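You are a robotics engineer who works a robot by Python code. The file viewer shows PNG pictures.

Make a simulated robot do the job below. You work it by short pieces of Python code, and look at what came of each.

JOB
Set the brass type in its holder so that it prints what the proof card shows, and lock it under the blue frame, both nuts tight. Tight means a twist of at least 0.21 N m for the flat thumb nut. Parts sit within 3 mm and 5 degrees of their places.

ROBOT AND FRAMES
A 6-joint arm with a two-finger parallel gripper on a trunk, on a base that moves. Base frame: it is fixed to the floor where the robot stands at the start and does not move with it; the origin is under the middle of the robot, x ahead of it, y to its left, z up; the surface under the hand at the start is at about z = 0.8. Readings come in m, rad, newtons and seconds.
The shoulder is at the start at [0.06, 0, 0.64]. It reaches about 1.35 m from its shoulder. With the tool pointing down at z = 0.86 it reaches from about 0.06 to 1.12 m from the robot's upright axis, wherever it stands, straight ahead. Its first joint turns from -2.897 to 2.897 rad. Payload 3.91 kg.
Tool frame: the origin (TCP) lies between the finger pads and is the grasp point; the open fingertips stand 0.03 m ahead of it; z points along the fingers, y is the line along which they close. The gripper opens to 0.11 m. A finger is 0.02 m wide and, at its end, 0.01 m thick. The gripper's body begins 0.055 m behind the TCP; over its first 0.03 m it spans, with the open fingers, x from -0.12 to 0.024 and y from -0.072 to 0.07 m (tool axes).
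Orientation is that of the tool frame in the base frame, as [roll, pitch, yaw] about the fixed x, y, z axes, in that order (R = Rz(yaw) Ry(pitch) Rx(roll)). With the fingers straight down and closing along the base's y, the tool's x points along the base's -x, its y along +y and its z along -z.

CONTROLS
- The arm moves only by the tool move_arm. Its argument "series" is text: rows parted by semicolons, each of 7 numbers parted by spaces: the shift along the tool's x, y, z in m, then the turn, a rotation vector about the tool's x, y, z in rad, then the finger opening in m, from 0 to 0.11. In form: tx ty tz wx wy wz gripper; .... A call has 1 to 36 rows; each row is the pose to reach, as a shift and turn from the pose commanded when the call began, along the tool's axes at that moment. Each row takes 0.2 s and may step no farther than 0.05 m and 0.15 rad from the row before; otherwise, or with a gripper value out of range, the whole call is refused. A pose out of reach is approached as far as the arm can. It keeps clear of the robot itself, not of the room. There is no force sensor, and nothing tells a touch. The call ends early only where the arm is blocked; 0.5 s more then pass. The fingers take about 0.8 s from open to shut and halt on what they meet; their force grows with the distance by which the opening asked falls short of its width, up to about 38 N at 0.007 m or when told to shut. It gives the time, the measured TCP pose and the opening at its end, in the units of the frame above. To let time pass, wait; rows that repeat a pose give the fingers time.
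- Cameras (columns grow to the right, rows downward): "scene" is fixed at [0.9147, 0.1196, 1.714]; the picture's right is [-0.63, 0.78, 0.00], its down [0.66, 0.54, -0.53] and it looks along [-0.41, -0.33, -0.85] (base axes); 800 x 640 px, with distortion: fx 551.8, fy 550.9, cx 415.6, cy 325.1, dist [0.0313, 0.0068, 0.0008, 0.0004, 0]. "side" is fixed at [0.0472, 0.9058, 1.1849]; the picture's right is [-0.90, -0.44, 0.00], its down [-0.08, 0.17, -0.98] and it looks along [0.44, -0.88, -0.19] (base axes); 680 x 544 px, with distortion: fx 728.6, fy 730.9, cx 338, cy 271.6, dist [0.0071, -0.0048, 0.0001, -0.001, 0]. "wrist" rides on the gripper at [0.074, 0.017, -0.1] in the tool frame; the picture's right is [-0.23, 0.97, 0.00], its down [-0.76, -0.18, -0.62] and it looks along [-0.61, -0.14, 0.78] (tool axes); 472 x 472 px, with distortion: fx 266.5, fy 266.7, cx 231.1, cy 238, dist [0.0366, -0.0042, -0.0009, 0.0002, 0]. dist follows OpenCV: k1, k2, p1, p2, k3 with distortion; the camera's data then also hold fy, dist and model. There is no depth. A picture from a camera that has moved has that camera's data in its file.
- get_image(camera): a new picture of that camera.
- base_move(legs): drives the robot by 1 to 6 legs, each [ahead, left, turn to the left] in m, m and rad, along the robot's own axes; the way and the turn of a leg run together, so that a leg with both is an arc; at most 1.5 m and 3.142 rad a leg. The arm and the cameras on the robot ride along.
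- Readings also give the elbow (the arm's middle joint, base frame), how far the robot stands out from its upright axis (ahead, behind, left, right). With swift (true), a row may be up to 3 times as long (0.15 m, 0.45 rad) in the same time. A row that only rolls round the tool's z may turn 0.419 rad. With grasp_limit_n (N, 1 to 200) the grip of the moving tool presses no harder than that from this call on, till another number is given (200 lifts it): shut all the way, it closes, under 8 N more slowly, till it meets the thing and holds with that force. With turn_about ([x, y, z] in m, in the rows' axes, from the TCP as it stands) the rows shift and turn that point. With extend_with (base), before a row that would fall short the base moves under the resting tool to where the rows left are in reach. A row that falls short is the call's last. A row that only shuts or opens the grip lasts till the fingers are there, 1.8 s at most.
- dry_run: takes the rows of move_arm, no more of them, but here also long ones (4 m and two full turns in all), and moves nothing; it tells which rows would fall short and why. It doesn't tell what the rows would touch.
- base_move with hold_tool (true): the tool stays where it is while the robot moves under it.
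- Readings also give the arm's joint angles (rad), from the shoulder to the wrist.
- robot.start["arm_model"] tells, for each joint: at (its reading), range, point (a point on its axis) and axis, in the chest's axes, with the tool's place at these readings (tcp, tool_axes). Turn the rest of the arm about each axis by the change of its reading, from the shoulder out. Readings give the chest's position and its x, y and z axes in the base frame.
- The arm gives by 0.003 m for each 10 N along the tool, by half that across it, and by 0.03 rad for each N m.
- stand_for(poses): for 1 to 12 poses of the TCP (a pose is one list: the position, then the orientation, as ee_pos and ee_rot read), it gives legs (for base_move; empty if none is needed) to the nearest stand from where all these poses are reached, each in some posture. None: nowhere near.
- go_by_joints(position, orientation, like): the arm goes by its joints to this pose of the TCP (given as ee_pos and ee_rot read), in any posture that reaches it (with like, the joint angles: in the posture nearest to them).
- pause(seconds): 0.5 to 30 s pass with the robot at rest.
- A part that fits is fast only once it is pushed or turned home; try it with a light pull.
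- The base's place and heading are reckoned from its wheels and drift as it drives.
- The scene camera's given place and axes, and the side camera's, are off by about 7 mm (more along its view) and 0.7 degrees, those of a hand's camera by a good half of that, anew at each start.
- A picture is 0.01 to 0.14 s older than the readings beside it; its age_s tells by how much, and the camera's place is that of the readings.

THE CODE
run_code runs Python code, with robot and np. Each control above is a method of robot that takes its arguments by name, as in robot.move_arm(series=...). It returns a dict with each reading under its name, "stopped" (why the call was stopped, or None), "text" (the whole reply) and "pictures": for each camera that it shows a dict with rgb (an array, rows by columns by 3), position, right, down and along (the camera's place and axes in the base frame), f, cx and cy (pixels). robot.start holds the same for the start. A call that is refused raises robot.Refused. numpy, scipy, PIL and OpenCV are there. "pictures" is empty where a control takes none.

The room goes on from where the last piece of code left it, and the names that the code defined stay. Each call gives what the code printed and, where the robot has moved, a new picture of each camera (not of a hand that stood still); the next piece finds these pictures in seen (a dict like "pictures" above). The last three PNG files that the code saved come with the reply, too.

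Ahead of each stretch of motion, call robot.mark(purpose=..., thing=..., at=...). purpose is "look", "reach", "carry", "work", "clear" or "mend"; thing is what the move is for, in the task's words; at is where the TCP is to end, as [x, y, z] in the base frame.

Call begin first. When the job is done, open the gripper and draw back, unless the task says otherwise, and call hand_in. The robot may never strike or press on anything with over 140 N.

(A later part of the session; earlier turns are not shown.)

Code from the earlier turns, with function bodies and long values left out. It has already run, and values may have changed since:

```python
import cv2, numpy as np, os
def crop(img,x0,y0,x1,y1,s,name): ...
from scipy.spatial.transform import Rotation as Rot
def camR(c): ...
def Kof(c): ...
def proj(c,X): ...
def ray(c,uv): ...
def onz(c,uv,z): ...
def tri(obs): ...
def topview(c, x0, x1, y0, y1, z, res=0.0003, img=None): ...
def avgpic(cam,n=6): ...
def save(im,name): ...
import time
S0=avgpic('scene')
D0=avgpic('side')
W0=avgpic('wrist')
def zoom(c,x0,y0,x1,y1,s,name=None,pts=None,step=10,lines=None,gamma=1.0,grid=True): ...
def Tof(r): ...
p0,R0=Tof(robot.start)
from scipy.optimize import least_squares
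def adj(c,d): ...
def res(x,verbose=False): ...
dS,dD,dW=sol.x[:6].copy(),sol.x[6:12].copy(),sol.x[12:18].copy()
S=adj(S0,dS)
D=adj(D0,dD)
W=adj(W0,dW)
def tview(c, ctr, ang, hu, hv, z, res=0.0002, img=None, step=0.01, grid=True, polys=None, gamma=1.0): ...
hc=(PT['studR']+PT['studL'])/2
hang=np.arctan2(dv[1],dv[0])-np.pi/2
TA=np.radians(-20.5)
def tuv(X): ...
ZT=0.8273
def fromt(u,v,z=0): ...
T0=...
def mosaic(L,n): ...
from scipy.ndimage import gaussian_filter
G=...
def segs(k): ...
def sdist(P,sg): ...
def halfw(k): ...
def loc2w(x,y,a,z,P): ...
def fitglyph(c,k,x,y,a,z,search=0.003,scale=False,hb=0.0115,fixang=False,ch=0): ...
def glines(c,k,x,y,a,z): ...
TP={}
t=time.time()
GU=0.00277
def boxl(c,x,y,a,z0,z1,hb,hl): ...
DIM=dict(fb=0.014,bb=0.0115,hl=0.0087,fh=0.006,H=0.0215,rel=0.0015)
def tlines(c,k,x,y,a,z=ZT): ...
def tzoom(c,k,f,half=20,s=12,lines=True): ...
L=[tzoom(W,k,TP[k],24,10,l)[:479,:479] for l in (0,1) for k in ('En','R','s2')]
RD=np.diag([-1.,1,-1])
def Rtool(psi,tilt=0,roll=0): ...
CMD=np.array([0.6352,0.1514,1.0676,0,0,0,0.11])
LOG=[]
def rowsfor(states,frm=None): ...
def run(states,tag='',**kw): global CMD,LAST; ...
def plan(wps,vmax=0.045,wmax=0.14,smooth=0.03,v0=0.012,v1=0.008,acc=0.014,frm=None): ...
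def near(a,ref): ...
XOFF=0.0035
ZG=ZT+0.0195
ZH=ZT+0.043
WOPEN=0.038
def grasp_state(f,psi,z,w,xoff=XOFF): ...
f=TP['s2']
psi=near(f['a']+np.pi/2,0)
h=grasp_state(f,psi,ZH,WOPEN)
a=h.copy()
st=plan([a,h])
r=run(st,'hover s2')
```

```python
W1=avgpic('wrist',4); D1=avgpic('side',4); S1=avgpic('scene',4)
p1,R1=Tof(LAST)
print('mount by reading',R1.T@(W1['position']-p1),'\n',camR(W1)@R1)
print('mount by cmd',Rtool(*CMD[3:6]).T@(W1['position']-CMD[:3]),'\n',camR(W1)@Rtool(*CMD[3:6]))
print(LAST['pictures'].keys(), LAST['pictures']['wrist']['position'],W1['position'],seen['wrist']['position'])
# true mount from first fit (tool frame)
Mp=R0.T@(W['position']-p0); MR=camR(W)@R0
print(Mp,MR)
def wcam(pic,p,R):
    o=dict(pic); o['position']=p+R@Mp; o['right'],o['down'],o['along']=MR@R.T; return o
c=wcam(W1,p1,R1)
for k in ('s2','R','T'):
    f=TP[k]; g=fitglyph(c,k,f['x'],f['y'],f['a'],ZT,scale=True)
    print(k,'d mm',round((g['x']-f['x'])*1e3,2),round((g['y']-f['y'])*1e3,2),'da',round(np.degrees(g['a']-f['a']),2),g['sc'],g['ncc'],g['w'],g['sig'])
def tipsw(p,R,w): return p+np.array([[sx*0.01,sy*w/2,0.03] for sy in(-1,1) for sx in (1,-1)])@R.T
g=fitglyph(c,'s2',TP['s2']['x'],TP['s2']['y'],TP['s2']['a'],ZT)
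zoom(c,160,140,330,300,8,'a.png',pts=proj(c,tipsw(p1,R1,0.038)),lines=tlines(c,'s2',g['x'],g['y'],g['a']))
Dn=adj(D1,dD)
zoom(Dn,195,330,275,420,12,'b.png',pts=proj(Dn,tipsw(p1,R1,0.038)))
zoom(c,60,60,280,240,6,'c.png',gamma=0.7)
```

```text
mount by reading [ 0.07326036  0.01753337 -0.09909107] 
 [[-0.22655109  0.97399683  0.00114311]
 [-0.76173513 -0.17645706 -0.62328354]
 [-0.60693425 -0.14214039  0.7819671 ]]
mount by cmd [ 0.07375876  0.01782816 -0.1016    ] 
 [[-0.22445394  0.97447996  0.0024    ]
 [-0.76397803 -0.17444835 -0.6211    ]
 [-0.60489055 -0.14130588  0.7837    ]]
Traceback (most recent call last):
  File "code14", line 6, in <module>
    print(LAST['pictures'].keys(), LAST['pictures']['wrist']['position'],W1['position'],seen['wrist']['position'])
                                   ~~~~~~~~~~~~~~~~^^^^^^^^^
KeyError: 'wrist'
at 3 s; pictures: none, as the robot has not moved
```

```python
print(LAST['pictures'].keys(),W1['position'],seen['wrist']['position'])
Mp=R0.T@(W['position']-p0); MR=camR(W)@R0
print(Mp,MR)
def wcam(pic,p,R):
    o=dict(pic); o['position']=p+R@Mp; o['right'],o['down'],o['along']=MR@R.T; return o
c=wcam(W1,p1,R1)
for k in ('s2','R','T'):
    f=TP[k]; g=fitglyph(c,k,f['x'],f['y'],f['a'],ZT,scale=True)
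    print(k,'d mm',round((g['x']-f['x'])*1e3,2),round((g['y']-f['y'])*1e3,2),'da',round(np.degrees(g['a']-f['a']),2),g['sc'],g['ncc'],g['w'],g['sig'])
def tipsw(p,R,w): return p+np.array([[sx*0.01,sy*w/2,0.03] for sy in(-1,1) for sx in (1,-1)])@R.T
g=fitglyph(c,'s2',TP['s2']['x'],TP['s2']['y'],TP['s2']['a'],ZT)
zoom(c,160,140,330,300,8,'a.png',pts=proj(c,tipsw(p1,R1,0.038)),lines=tlines(c,'s2',g['x'],g['y'],g['a']))
Dn=adj(D1,dD)
zoom(Dn,195,330,275,420,12,'b.png',pts=proj(Dn,tipsw(p1,R1,0.038)))
zoom(c,60,60,280,240,6,'c.png',gamma=0.7)
```

```text
dict_keys([]) [0.5465 0.0948 0.9719] [0.5465 0.0948 0.9719]
[ 0.07958516  0.01639372 -0.10086391] [[-0.22823253  0.97356857  0.00705455]
 [-0.76157675 -0.17405247 -0.62418587]
 [-0.60652356 -0.14790442  0.7812219 ]]
s2 d mm 0.17 -0.87 da -0.29 0.9692780218634308 0.9827412671265665 2.27155357037847 0.6800612162173402
R d mm 0.48 -0.36 da 0.14 0.9818410716114185 0.9753222583626039 2.3461514313068217 0.7459261063179284
T d mm -0.02 -0.23 da 0.31 0.9985254268279629 0.986305433413847 2.471826968837598 0.6934869743682912
at 3 s; pictures: a.png, b.png, c.png
```

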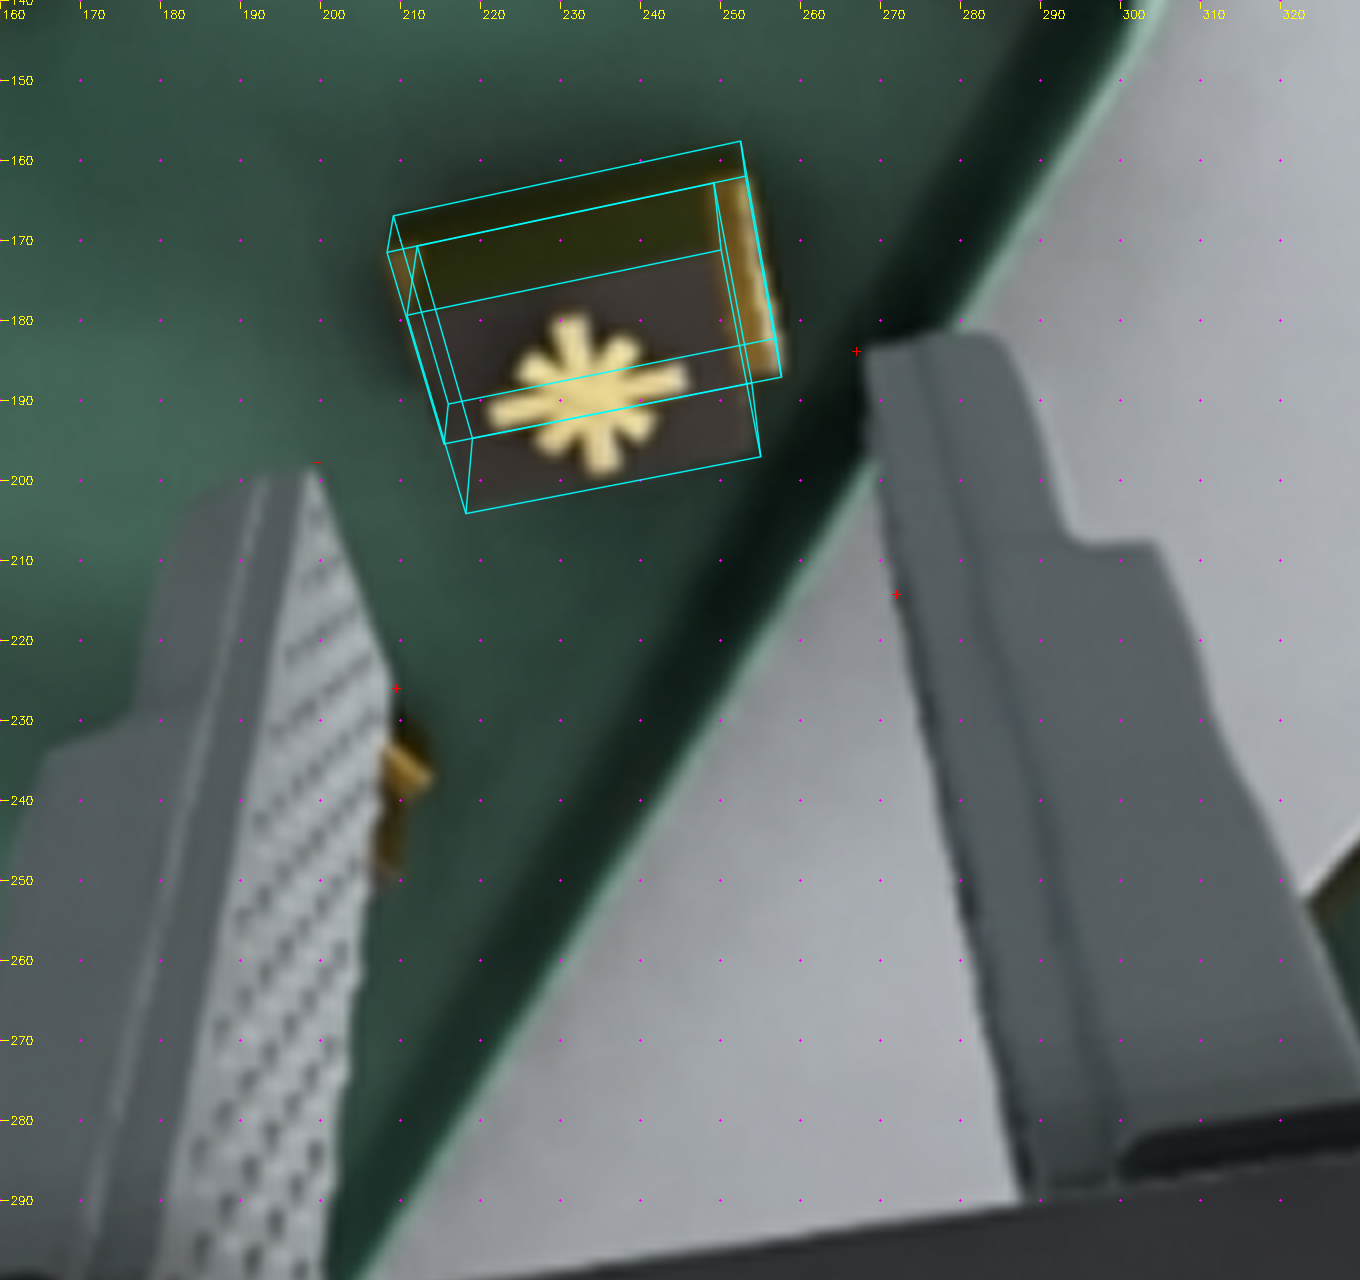

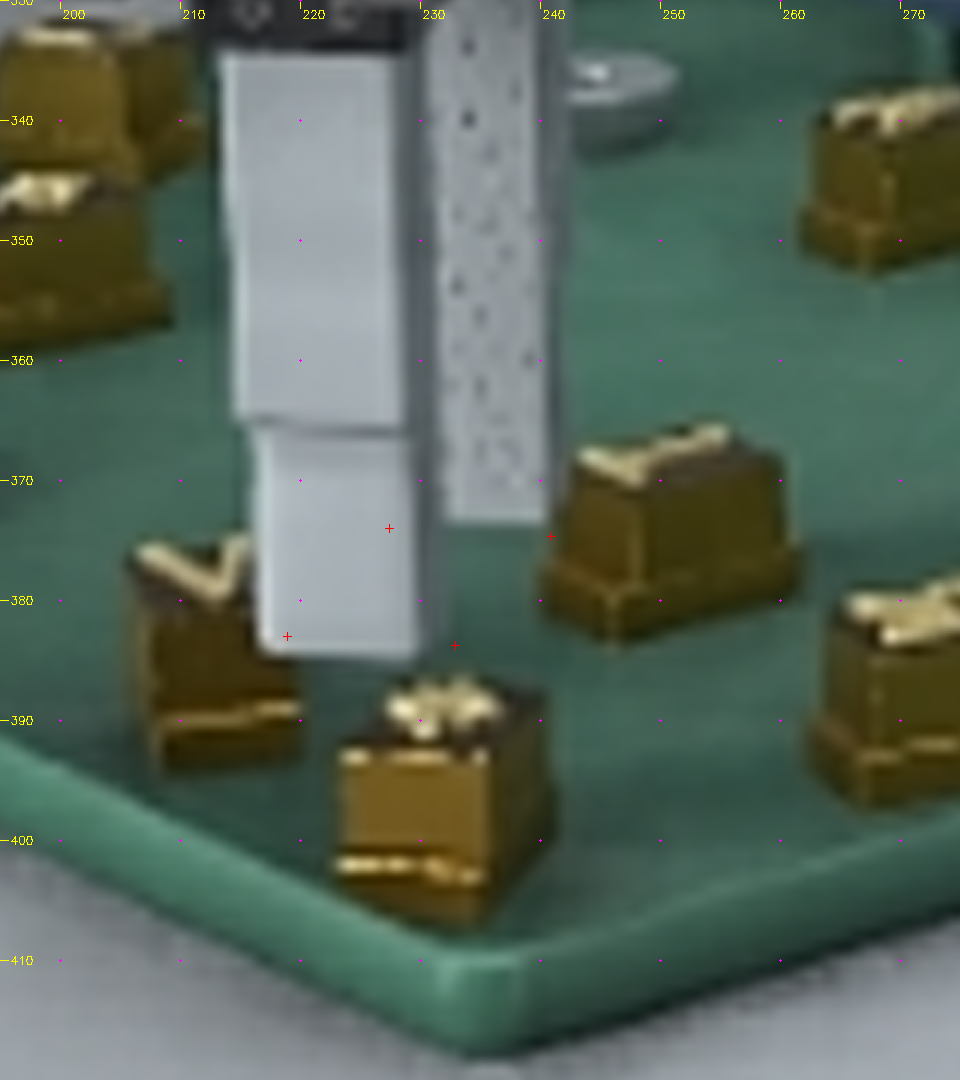

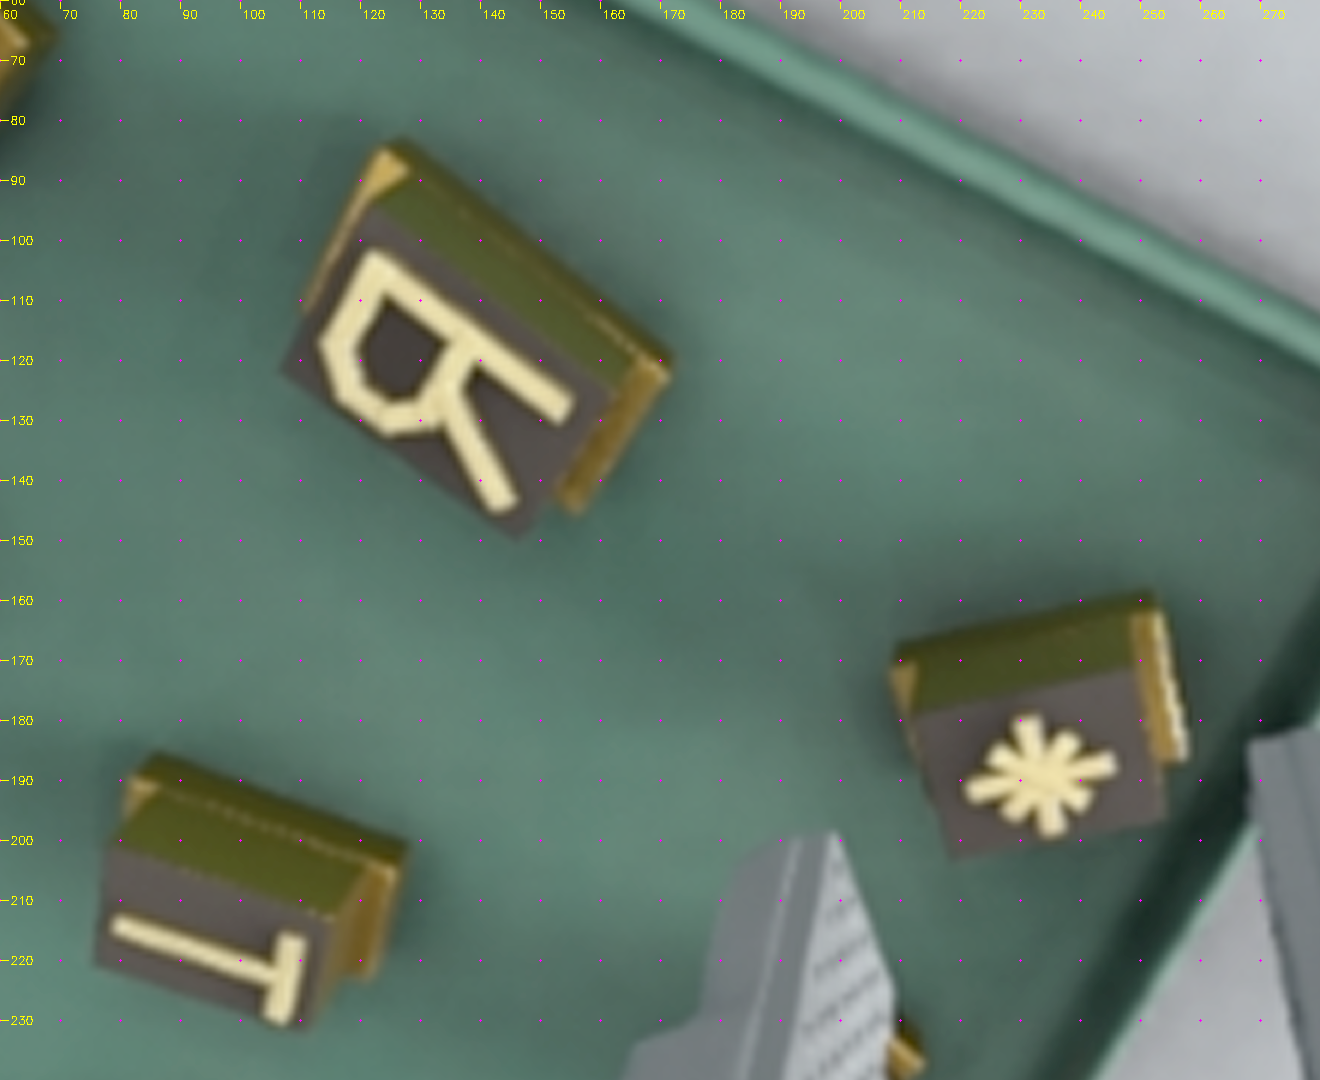

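```python
NOMp=np.array([0.0737,0.0171,-0.100]); 
al=np.array([-0.607,-0.1408,0.7821]);al/=np.linalg.norm(al); rt=np.array([al[1],-al[0],0]);rt/=np.linalg.norm(rt); NOMR=np.array([rt,np.cross(al,rt),al])
def fused(r,pic):
    p,R=Tof(r)
    Rc=Rot.from_matrix(camR(pic).T@NOMR).as_matrix(); pc=pic['position']-Rc@NOMp
    return (p+pc)/2, Rot.from_matrix([R,Rc]).mean().as_matrix(), (pc-p), Rot.from_matrix(Rc@R.T).as_rotvec()
STOPS=[]
def look(n=3,tag='',others=False):
    w=avgpic('wrist',n); p,R,dp,dr=fused(LAST,w)
    s=dict(tag=tag,w=w,p=p,R=R,cmd=CMD.copy(),r=LAST,width=LAST['width'])
    if others: s['D']=avgpic('side',n); s['S']=avgpic('scene',n)
    STOPS.append(s)
    print('look %s: fused-cmd'%tag,((p-CMD[:3])*1e3).round(1),(Rot.from_matrix(R@Rtool(*CMD[3:6]).T).as_rotvec()*1e3).round(1),'cam-read',(dp*1e3).round(1),(dr*1e3).round(1))
    return s
pp,RR,_,_=fused(robot.start,W0); STOPS.append(dict(tag='start',w=W0,p=pp,R=RR,cmd=np.array([0.6352,0.1514,1.0676,0,0,0,0.11]),r=robot.start,width=0.11,D=D0,S=S0))
pp,RR,_,_=fused(LAST,W1); STOPS.append(dict(tag='hover s2',w=W1,p=pp,R=RR,cmd=CMD.copy(),r=LAST,width=0.038,D=D1,S=S1))
def psi_of(R): return np.arctan2(R[1,1],R[0,1])-np.pi/2
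tgt=grasp_state(g,near(g['a']+np.pi/2,CMD[3]),ZG,WOPEN)
new=CMD.copy(); new[:3]+=tgt[:3]-p1; new[3]+=tgt[3]-near(psi_of(R1),CMD[3]); print(new-CMD)
mid=new.copy(); mid[2]=CMD[2]-0.010
run(plan([mid,new],smooth=0.008,v0=0.008,v1=0.005,acc=0.005),'down s2')
s=look(tag='down s2',others=True)
cl=CMD.copy(); cl[6]=0
run([cl],'close',grasp_limit_n=20)
s2=look(tag='closed s2',others=True)
c=wcam(s['w'],s['p'],s['R']); c2=wcam(s2['w'],s2['p'],s2['R'])
save(np.hstack([zoom(c,170,160,310,280,6),zoom(c2,170,160,310,280,6)]),'a.png')
zoom(adj(s2['D'],dD),195,350,275,420,12,'b.png')
```

```text
[ 0.00100849 -0.00103596 -0.0258     -0.00790097  0.          0.
  0.        ]
down s2 t=3.9 n=4 err mm [-2.4  0.3  2.6] mrad [-5.5  2.5  0.1] w 0.0379 q7 -0.12 
look down s2: fused-cmd [-1.5 -0.2  2.3] [-4.6  2.   0. ] cam-read [ 1.9 -0.9 -0.5] [ 2. -1. -0.]
close t=5.1 n=1 err mm [-2.6  0.6  2.2] mrad [-0.   2.1  2. ] w 0.0235 q7 -0.12 
look closed s2: fused-cmd [-2.1  0.   1.2] [-0.4  1.2  0.9] cam-read [ 1.1 -1.2 -1.9] [-0.8 -1.8 -2.2]
at 5 s; pictures: scene, wrist, side, a.png, b.png
```

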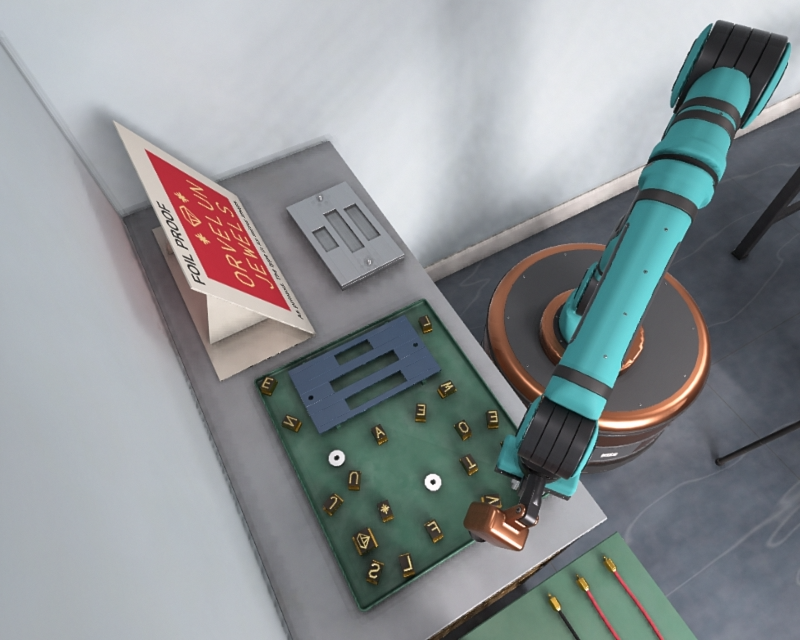

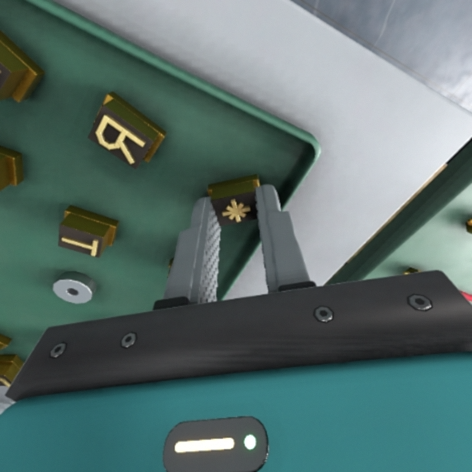

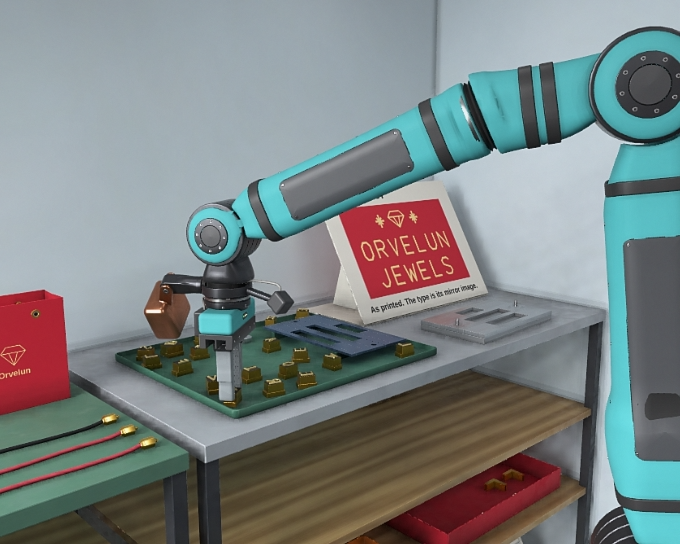

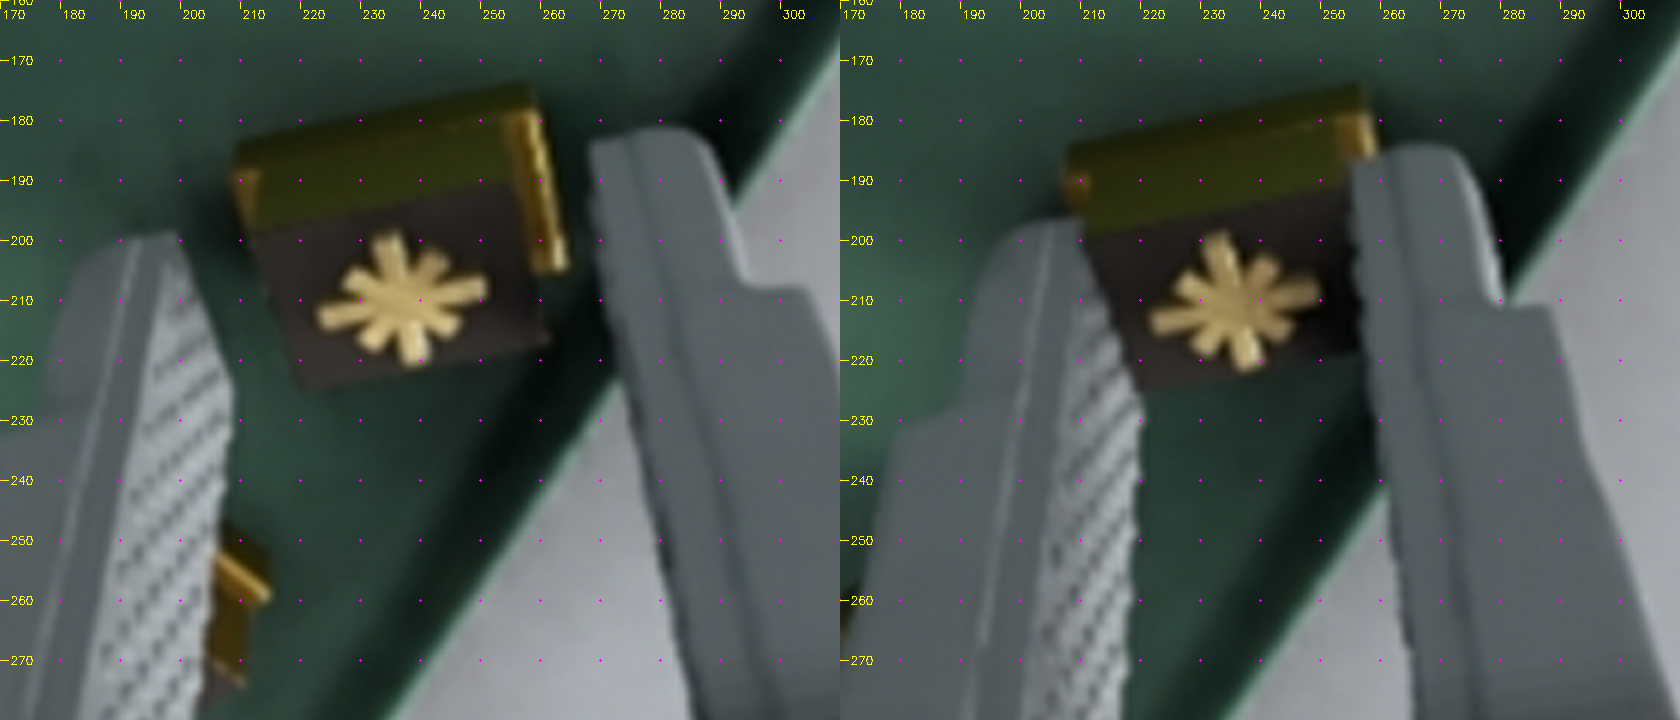

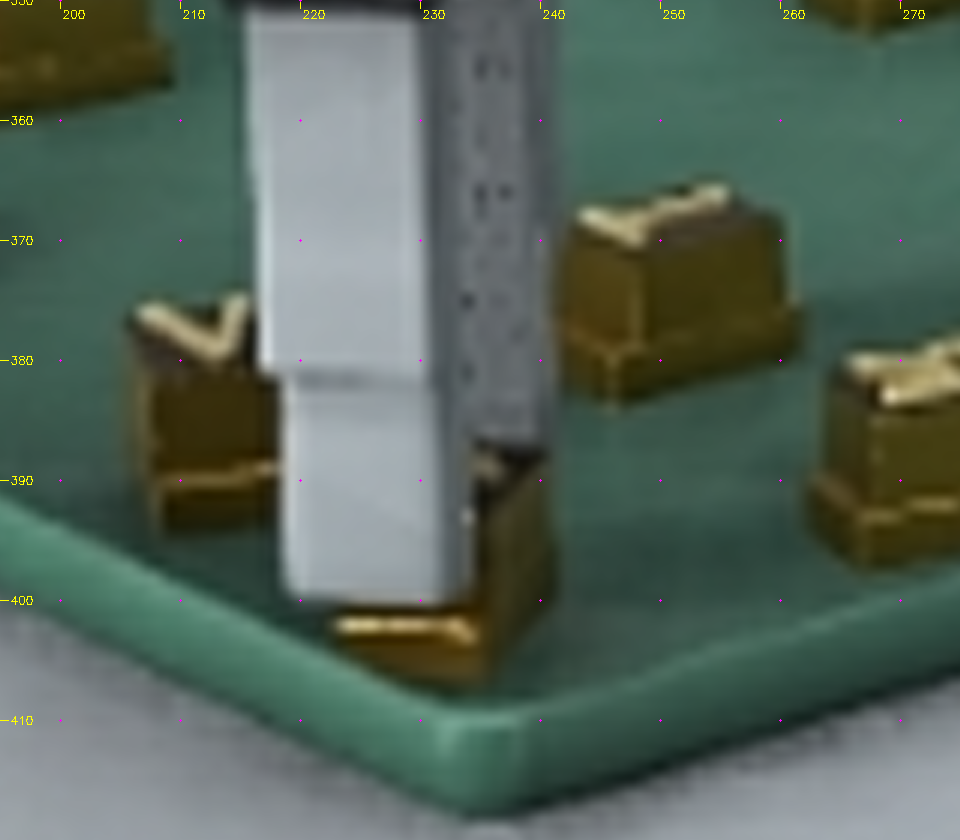

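```python
HA=hang; HU=np.array([np.cos(HA),np.sin(HA),0]);HV=np.array([-np.sin(HA),np.cos(HA),0])
HC=hc+0.001*HU-0.002*HV; HZ=0.8213; HC[2]=0
def fromh(u,v,z=0): return HC+u*HU+v*HV+np.array([0,0,z])
PSIH=HA+np.pi/2
def carry(dest,ztr=0.905,lift=0.03,drop=0.012,**kw):
    a=CMD.copy(); a[2]+=lift
    d=np.array(dest,float); e=d.copy(); e[2]+=drop
    b=a+(e-a)*0.12; b[2]=ztr; c=a+(e-a)*0.9; c[2]=ztr
    return plan([a,b,c,e,d],**kw)
dest=np.r_[fromh(0.044,-0.021+XOFF,0.875),PSIH,0,0,0]
st=carry(dest); print(len(st)); print(np.array(st)[:,:4].round(3)); print(robot.dry_run(series=rowsfor(st))['text'])
robot.mark(purpose='carry',thing='brass type: star',at=list(fromh(0.044,-0.024+XOFF,0.855)))
run(st,'hover holder s2')
s=look(4,'hold s2',True)
c=wcam(s['w'],s['p'],s['R'])
zoom(c,0,0,472,320,3.3,'a.png',step=20)
save(tview(c,HC,HA,0.085,0.135,HZ),'b.png')
```

```text
19
[[ 0.623  0.098  0.856  0.291]
 [ 0.621  0.089  0.877  0.305]
 [ 0.611  0.056  0.892  0.357]
 [ 0.601  0.017  0.904  0.418]
 [ 0.589 -0.024  0.905  0.482]
 [ 0.578 -0.064  0.905  0.546]
 [ 0.567 -0.105  0.905  0.61 ]
 [ 0.555 -0.146  0.905  0.674]
 [ 0.544 -0.187  0.905  0.738]
 [ 0.533 -0.227  0.905  0.801]
 [ 0.522 -0.268  0.905  0.865]
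 [ 0.51  -0.309  0.905  0.929]
 [ 0.499 -0.35   0.905  0.993]
 [ 0.488 -0.391  0.905  1.057]
 [ 0.476 -0.431  0.905  1.121]
 [ 0.465 -0.472  0.902  1.185]
 [ 0.456 -0.503  0.893  1.234]
 [ 0.452 -0.52   0.882  1.26 ]
 [ 0.451 -0.522  0.875  1.264]]
every row is in reach
hover holder s2 t=9.9 n=19 err mm [-1.  -2.3  1.4] mrad [1.1 3.4 1.5] w 0.0235 q7 -2.20 
look hold s2: fused-cmd [-0.3 -2.8  2. ] [0.6 2.8 1.8] cam-read [ 1.5 -0.9  1.1] [-1.  -1.2  0.7]
at 10 s; pictures: scene, wrist, side, a.png, b.png
```

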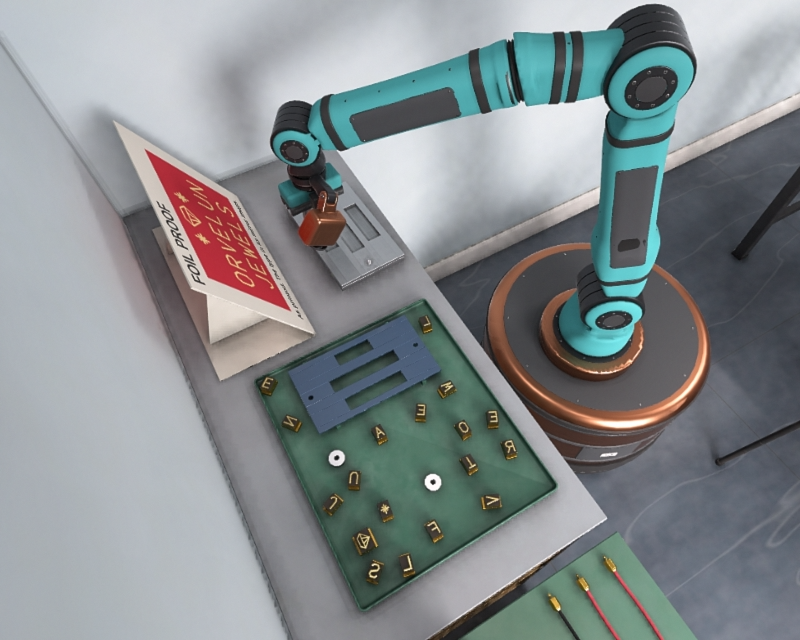

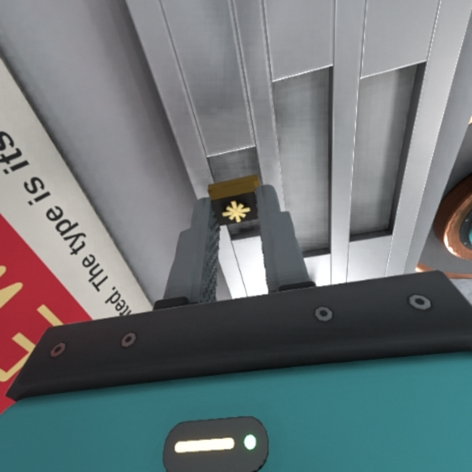

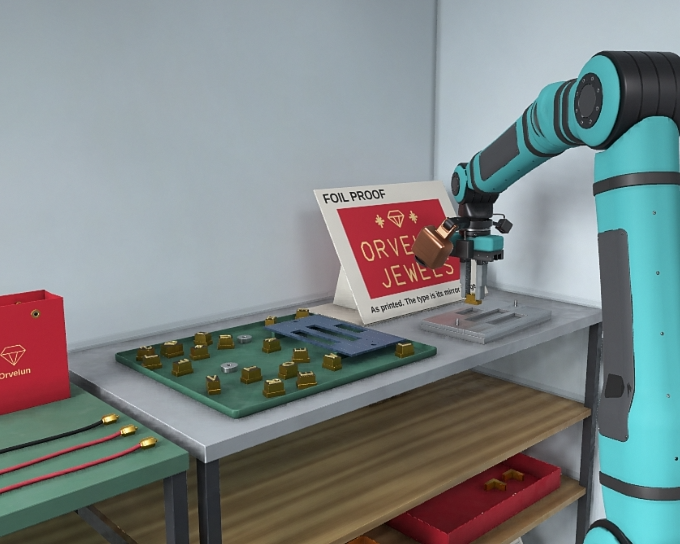

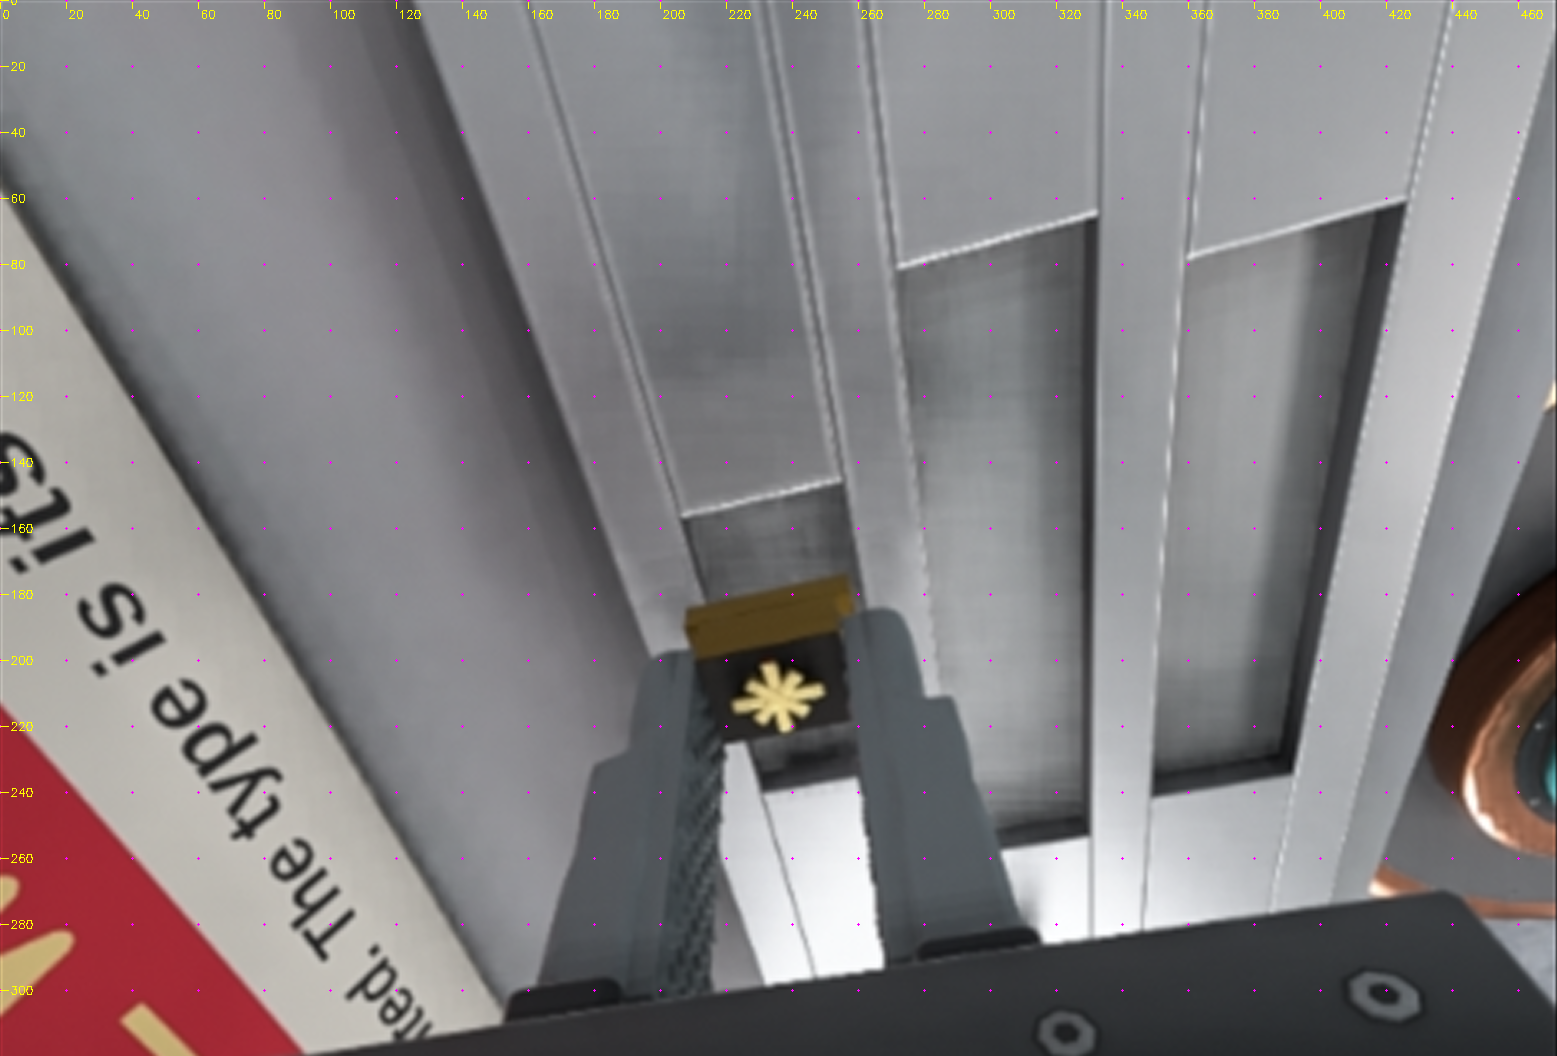

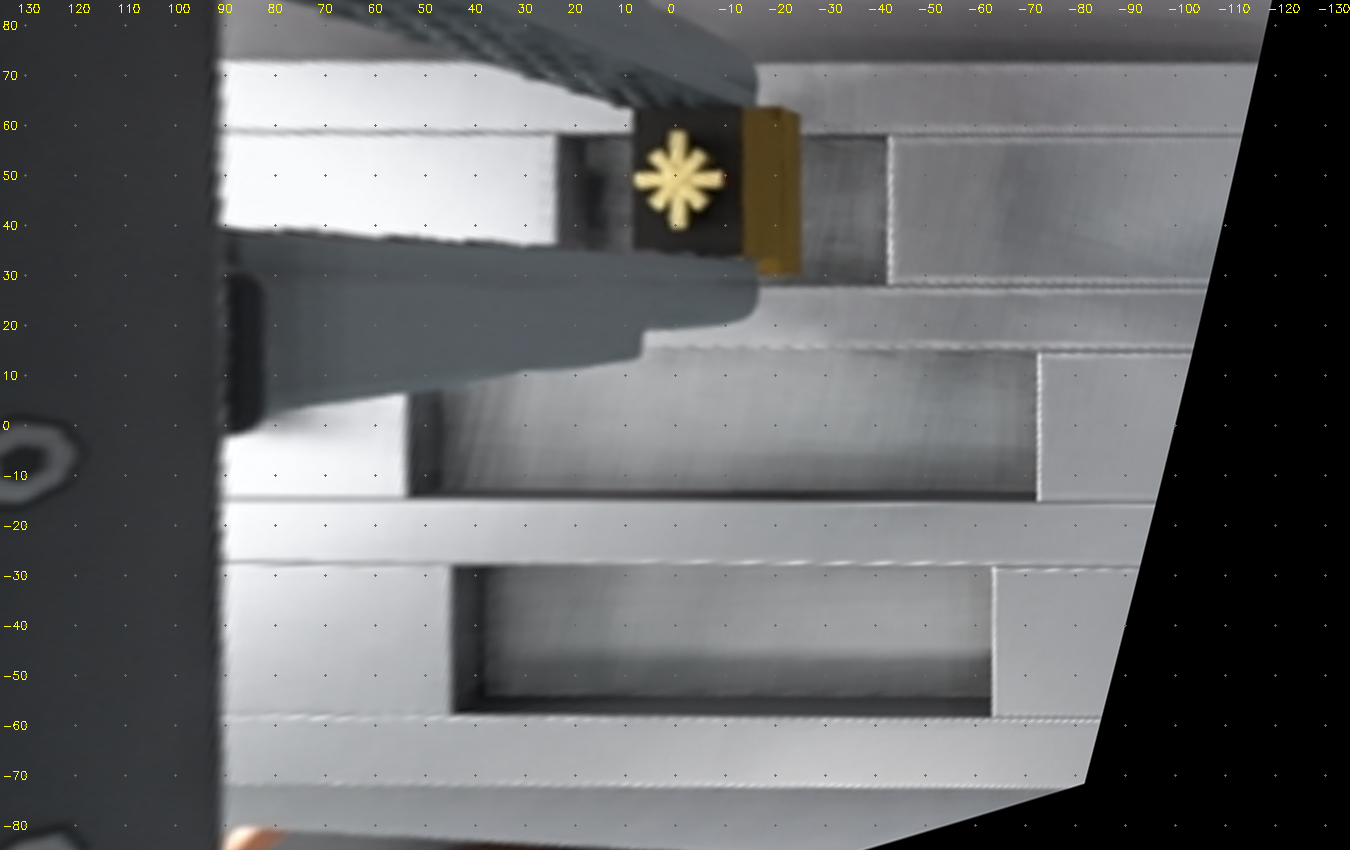

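```python
sH=STOPS[-1]
Dn=adj(sH['D'],dD); Sn=adj(sH['S'],dS)
zoom(Dn,440,255,530,330,14,'a.png',pts=proj(Dn,tipsw(sH['p'],sH['R'],0.0235)),step=5)
zoom(c,190,130,300,260,11,'b.png',pts=proj(c,tipsw(sH['p'],sH['R'],0.0235)),step=5)
zoom(c,260,45,440,270,7,'c.png')
```

```text
at 10 s; pictures: a.png, b.png, c.png
```

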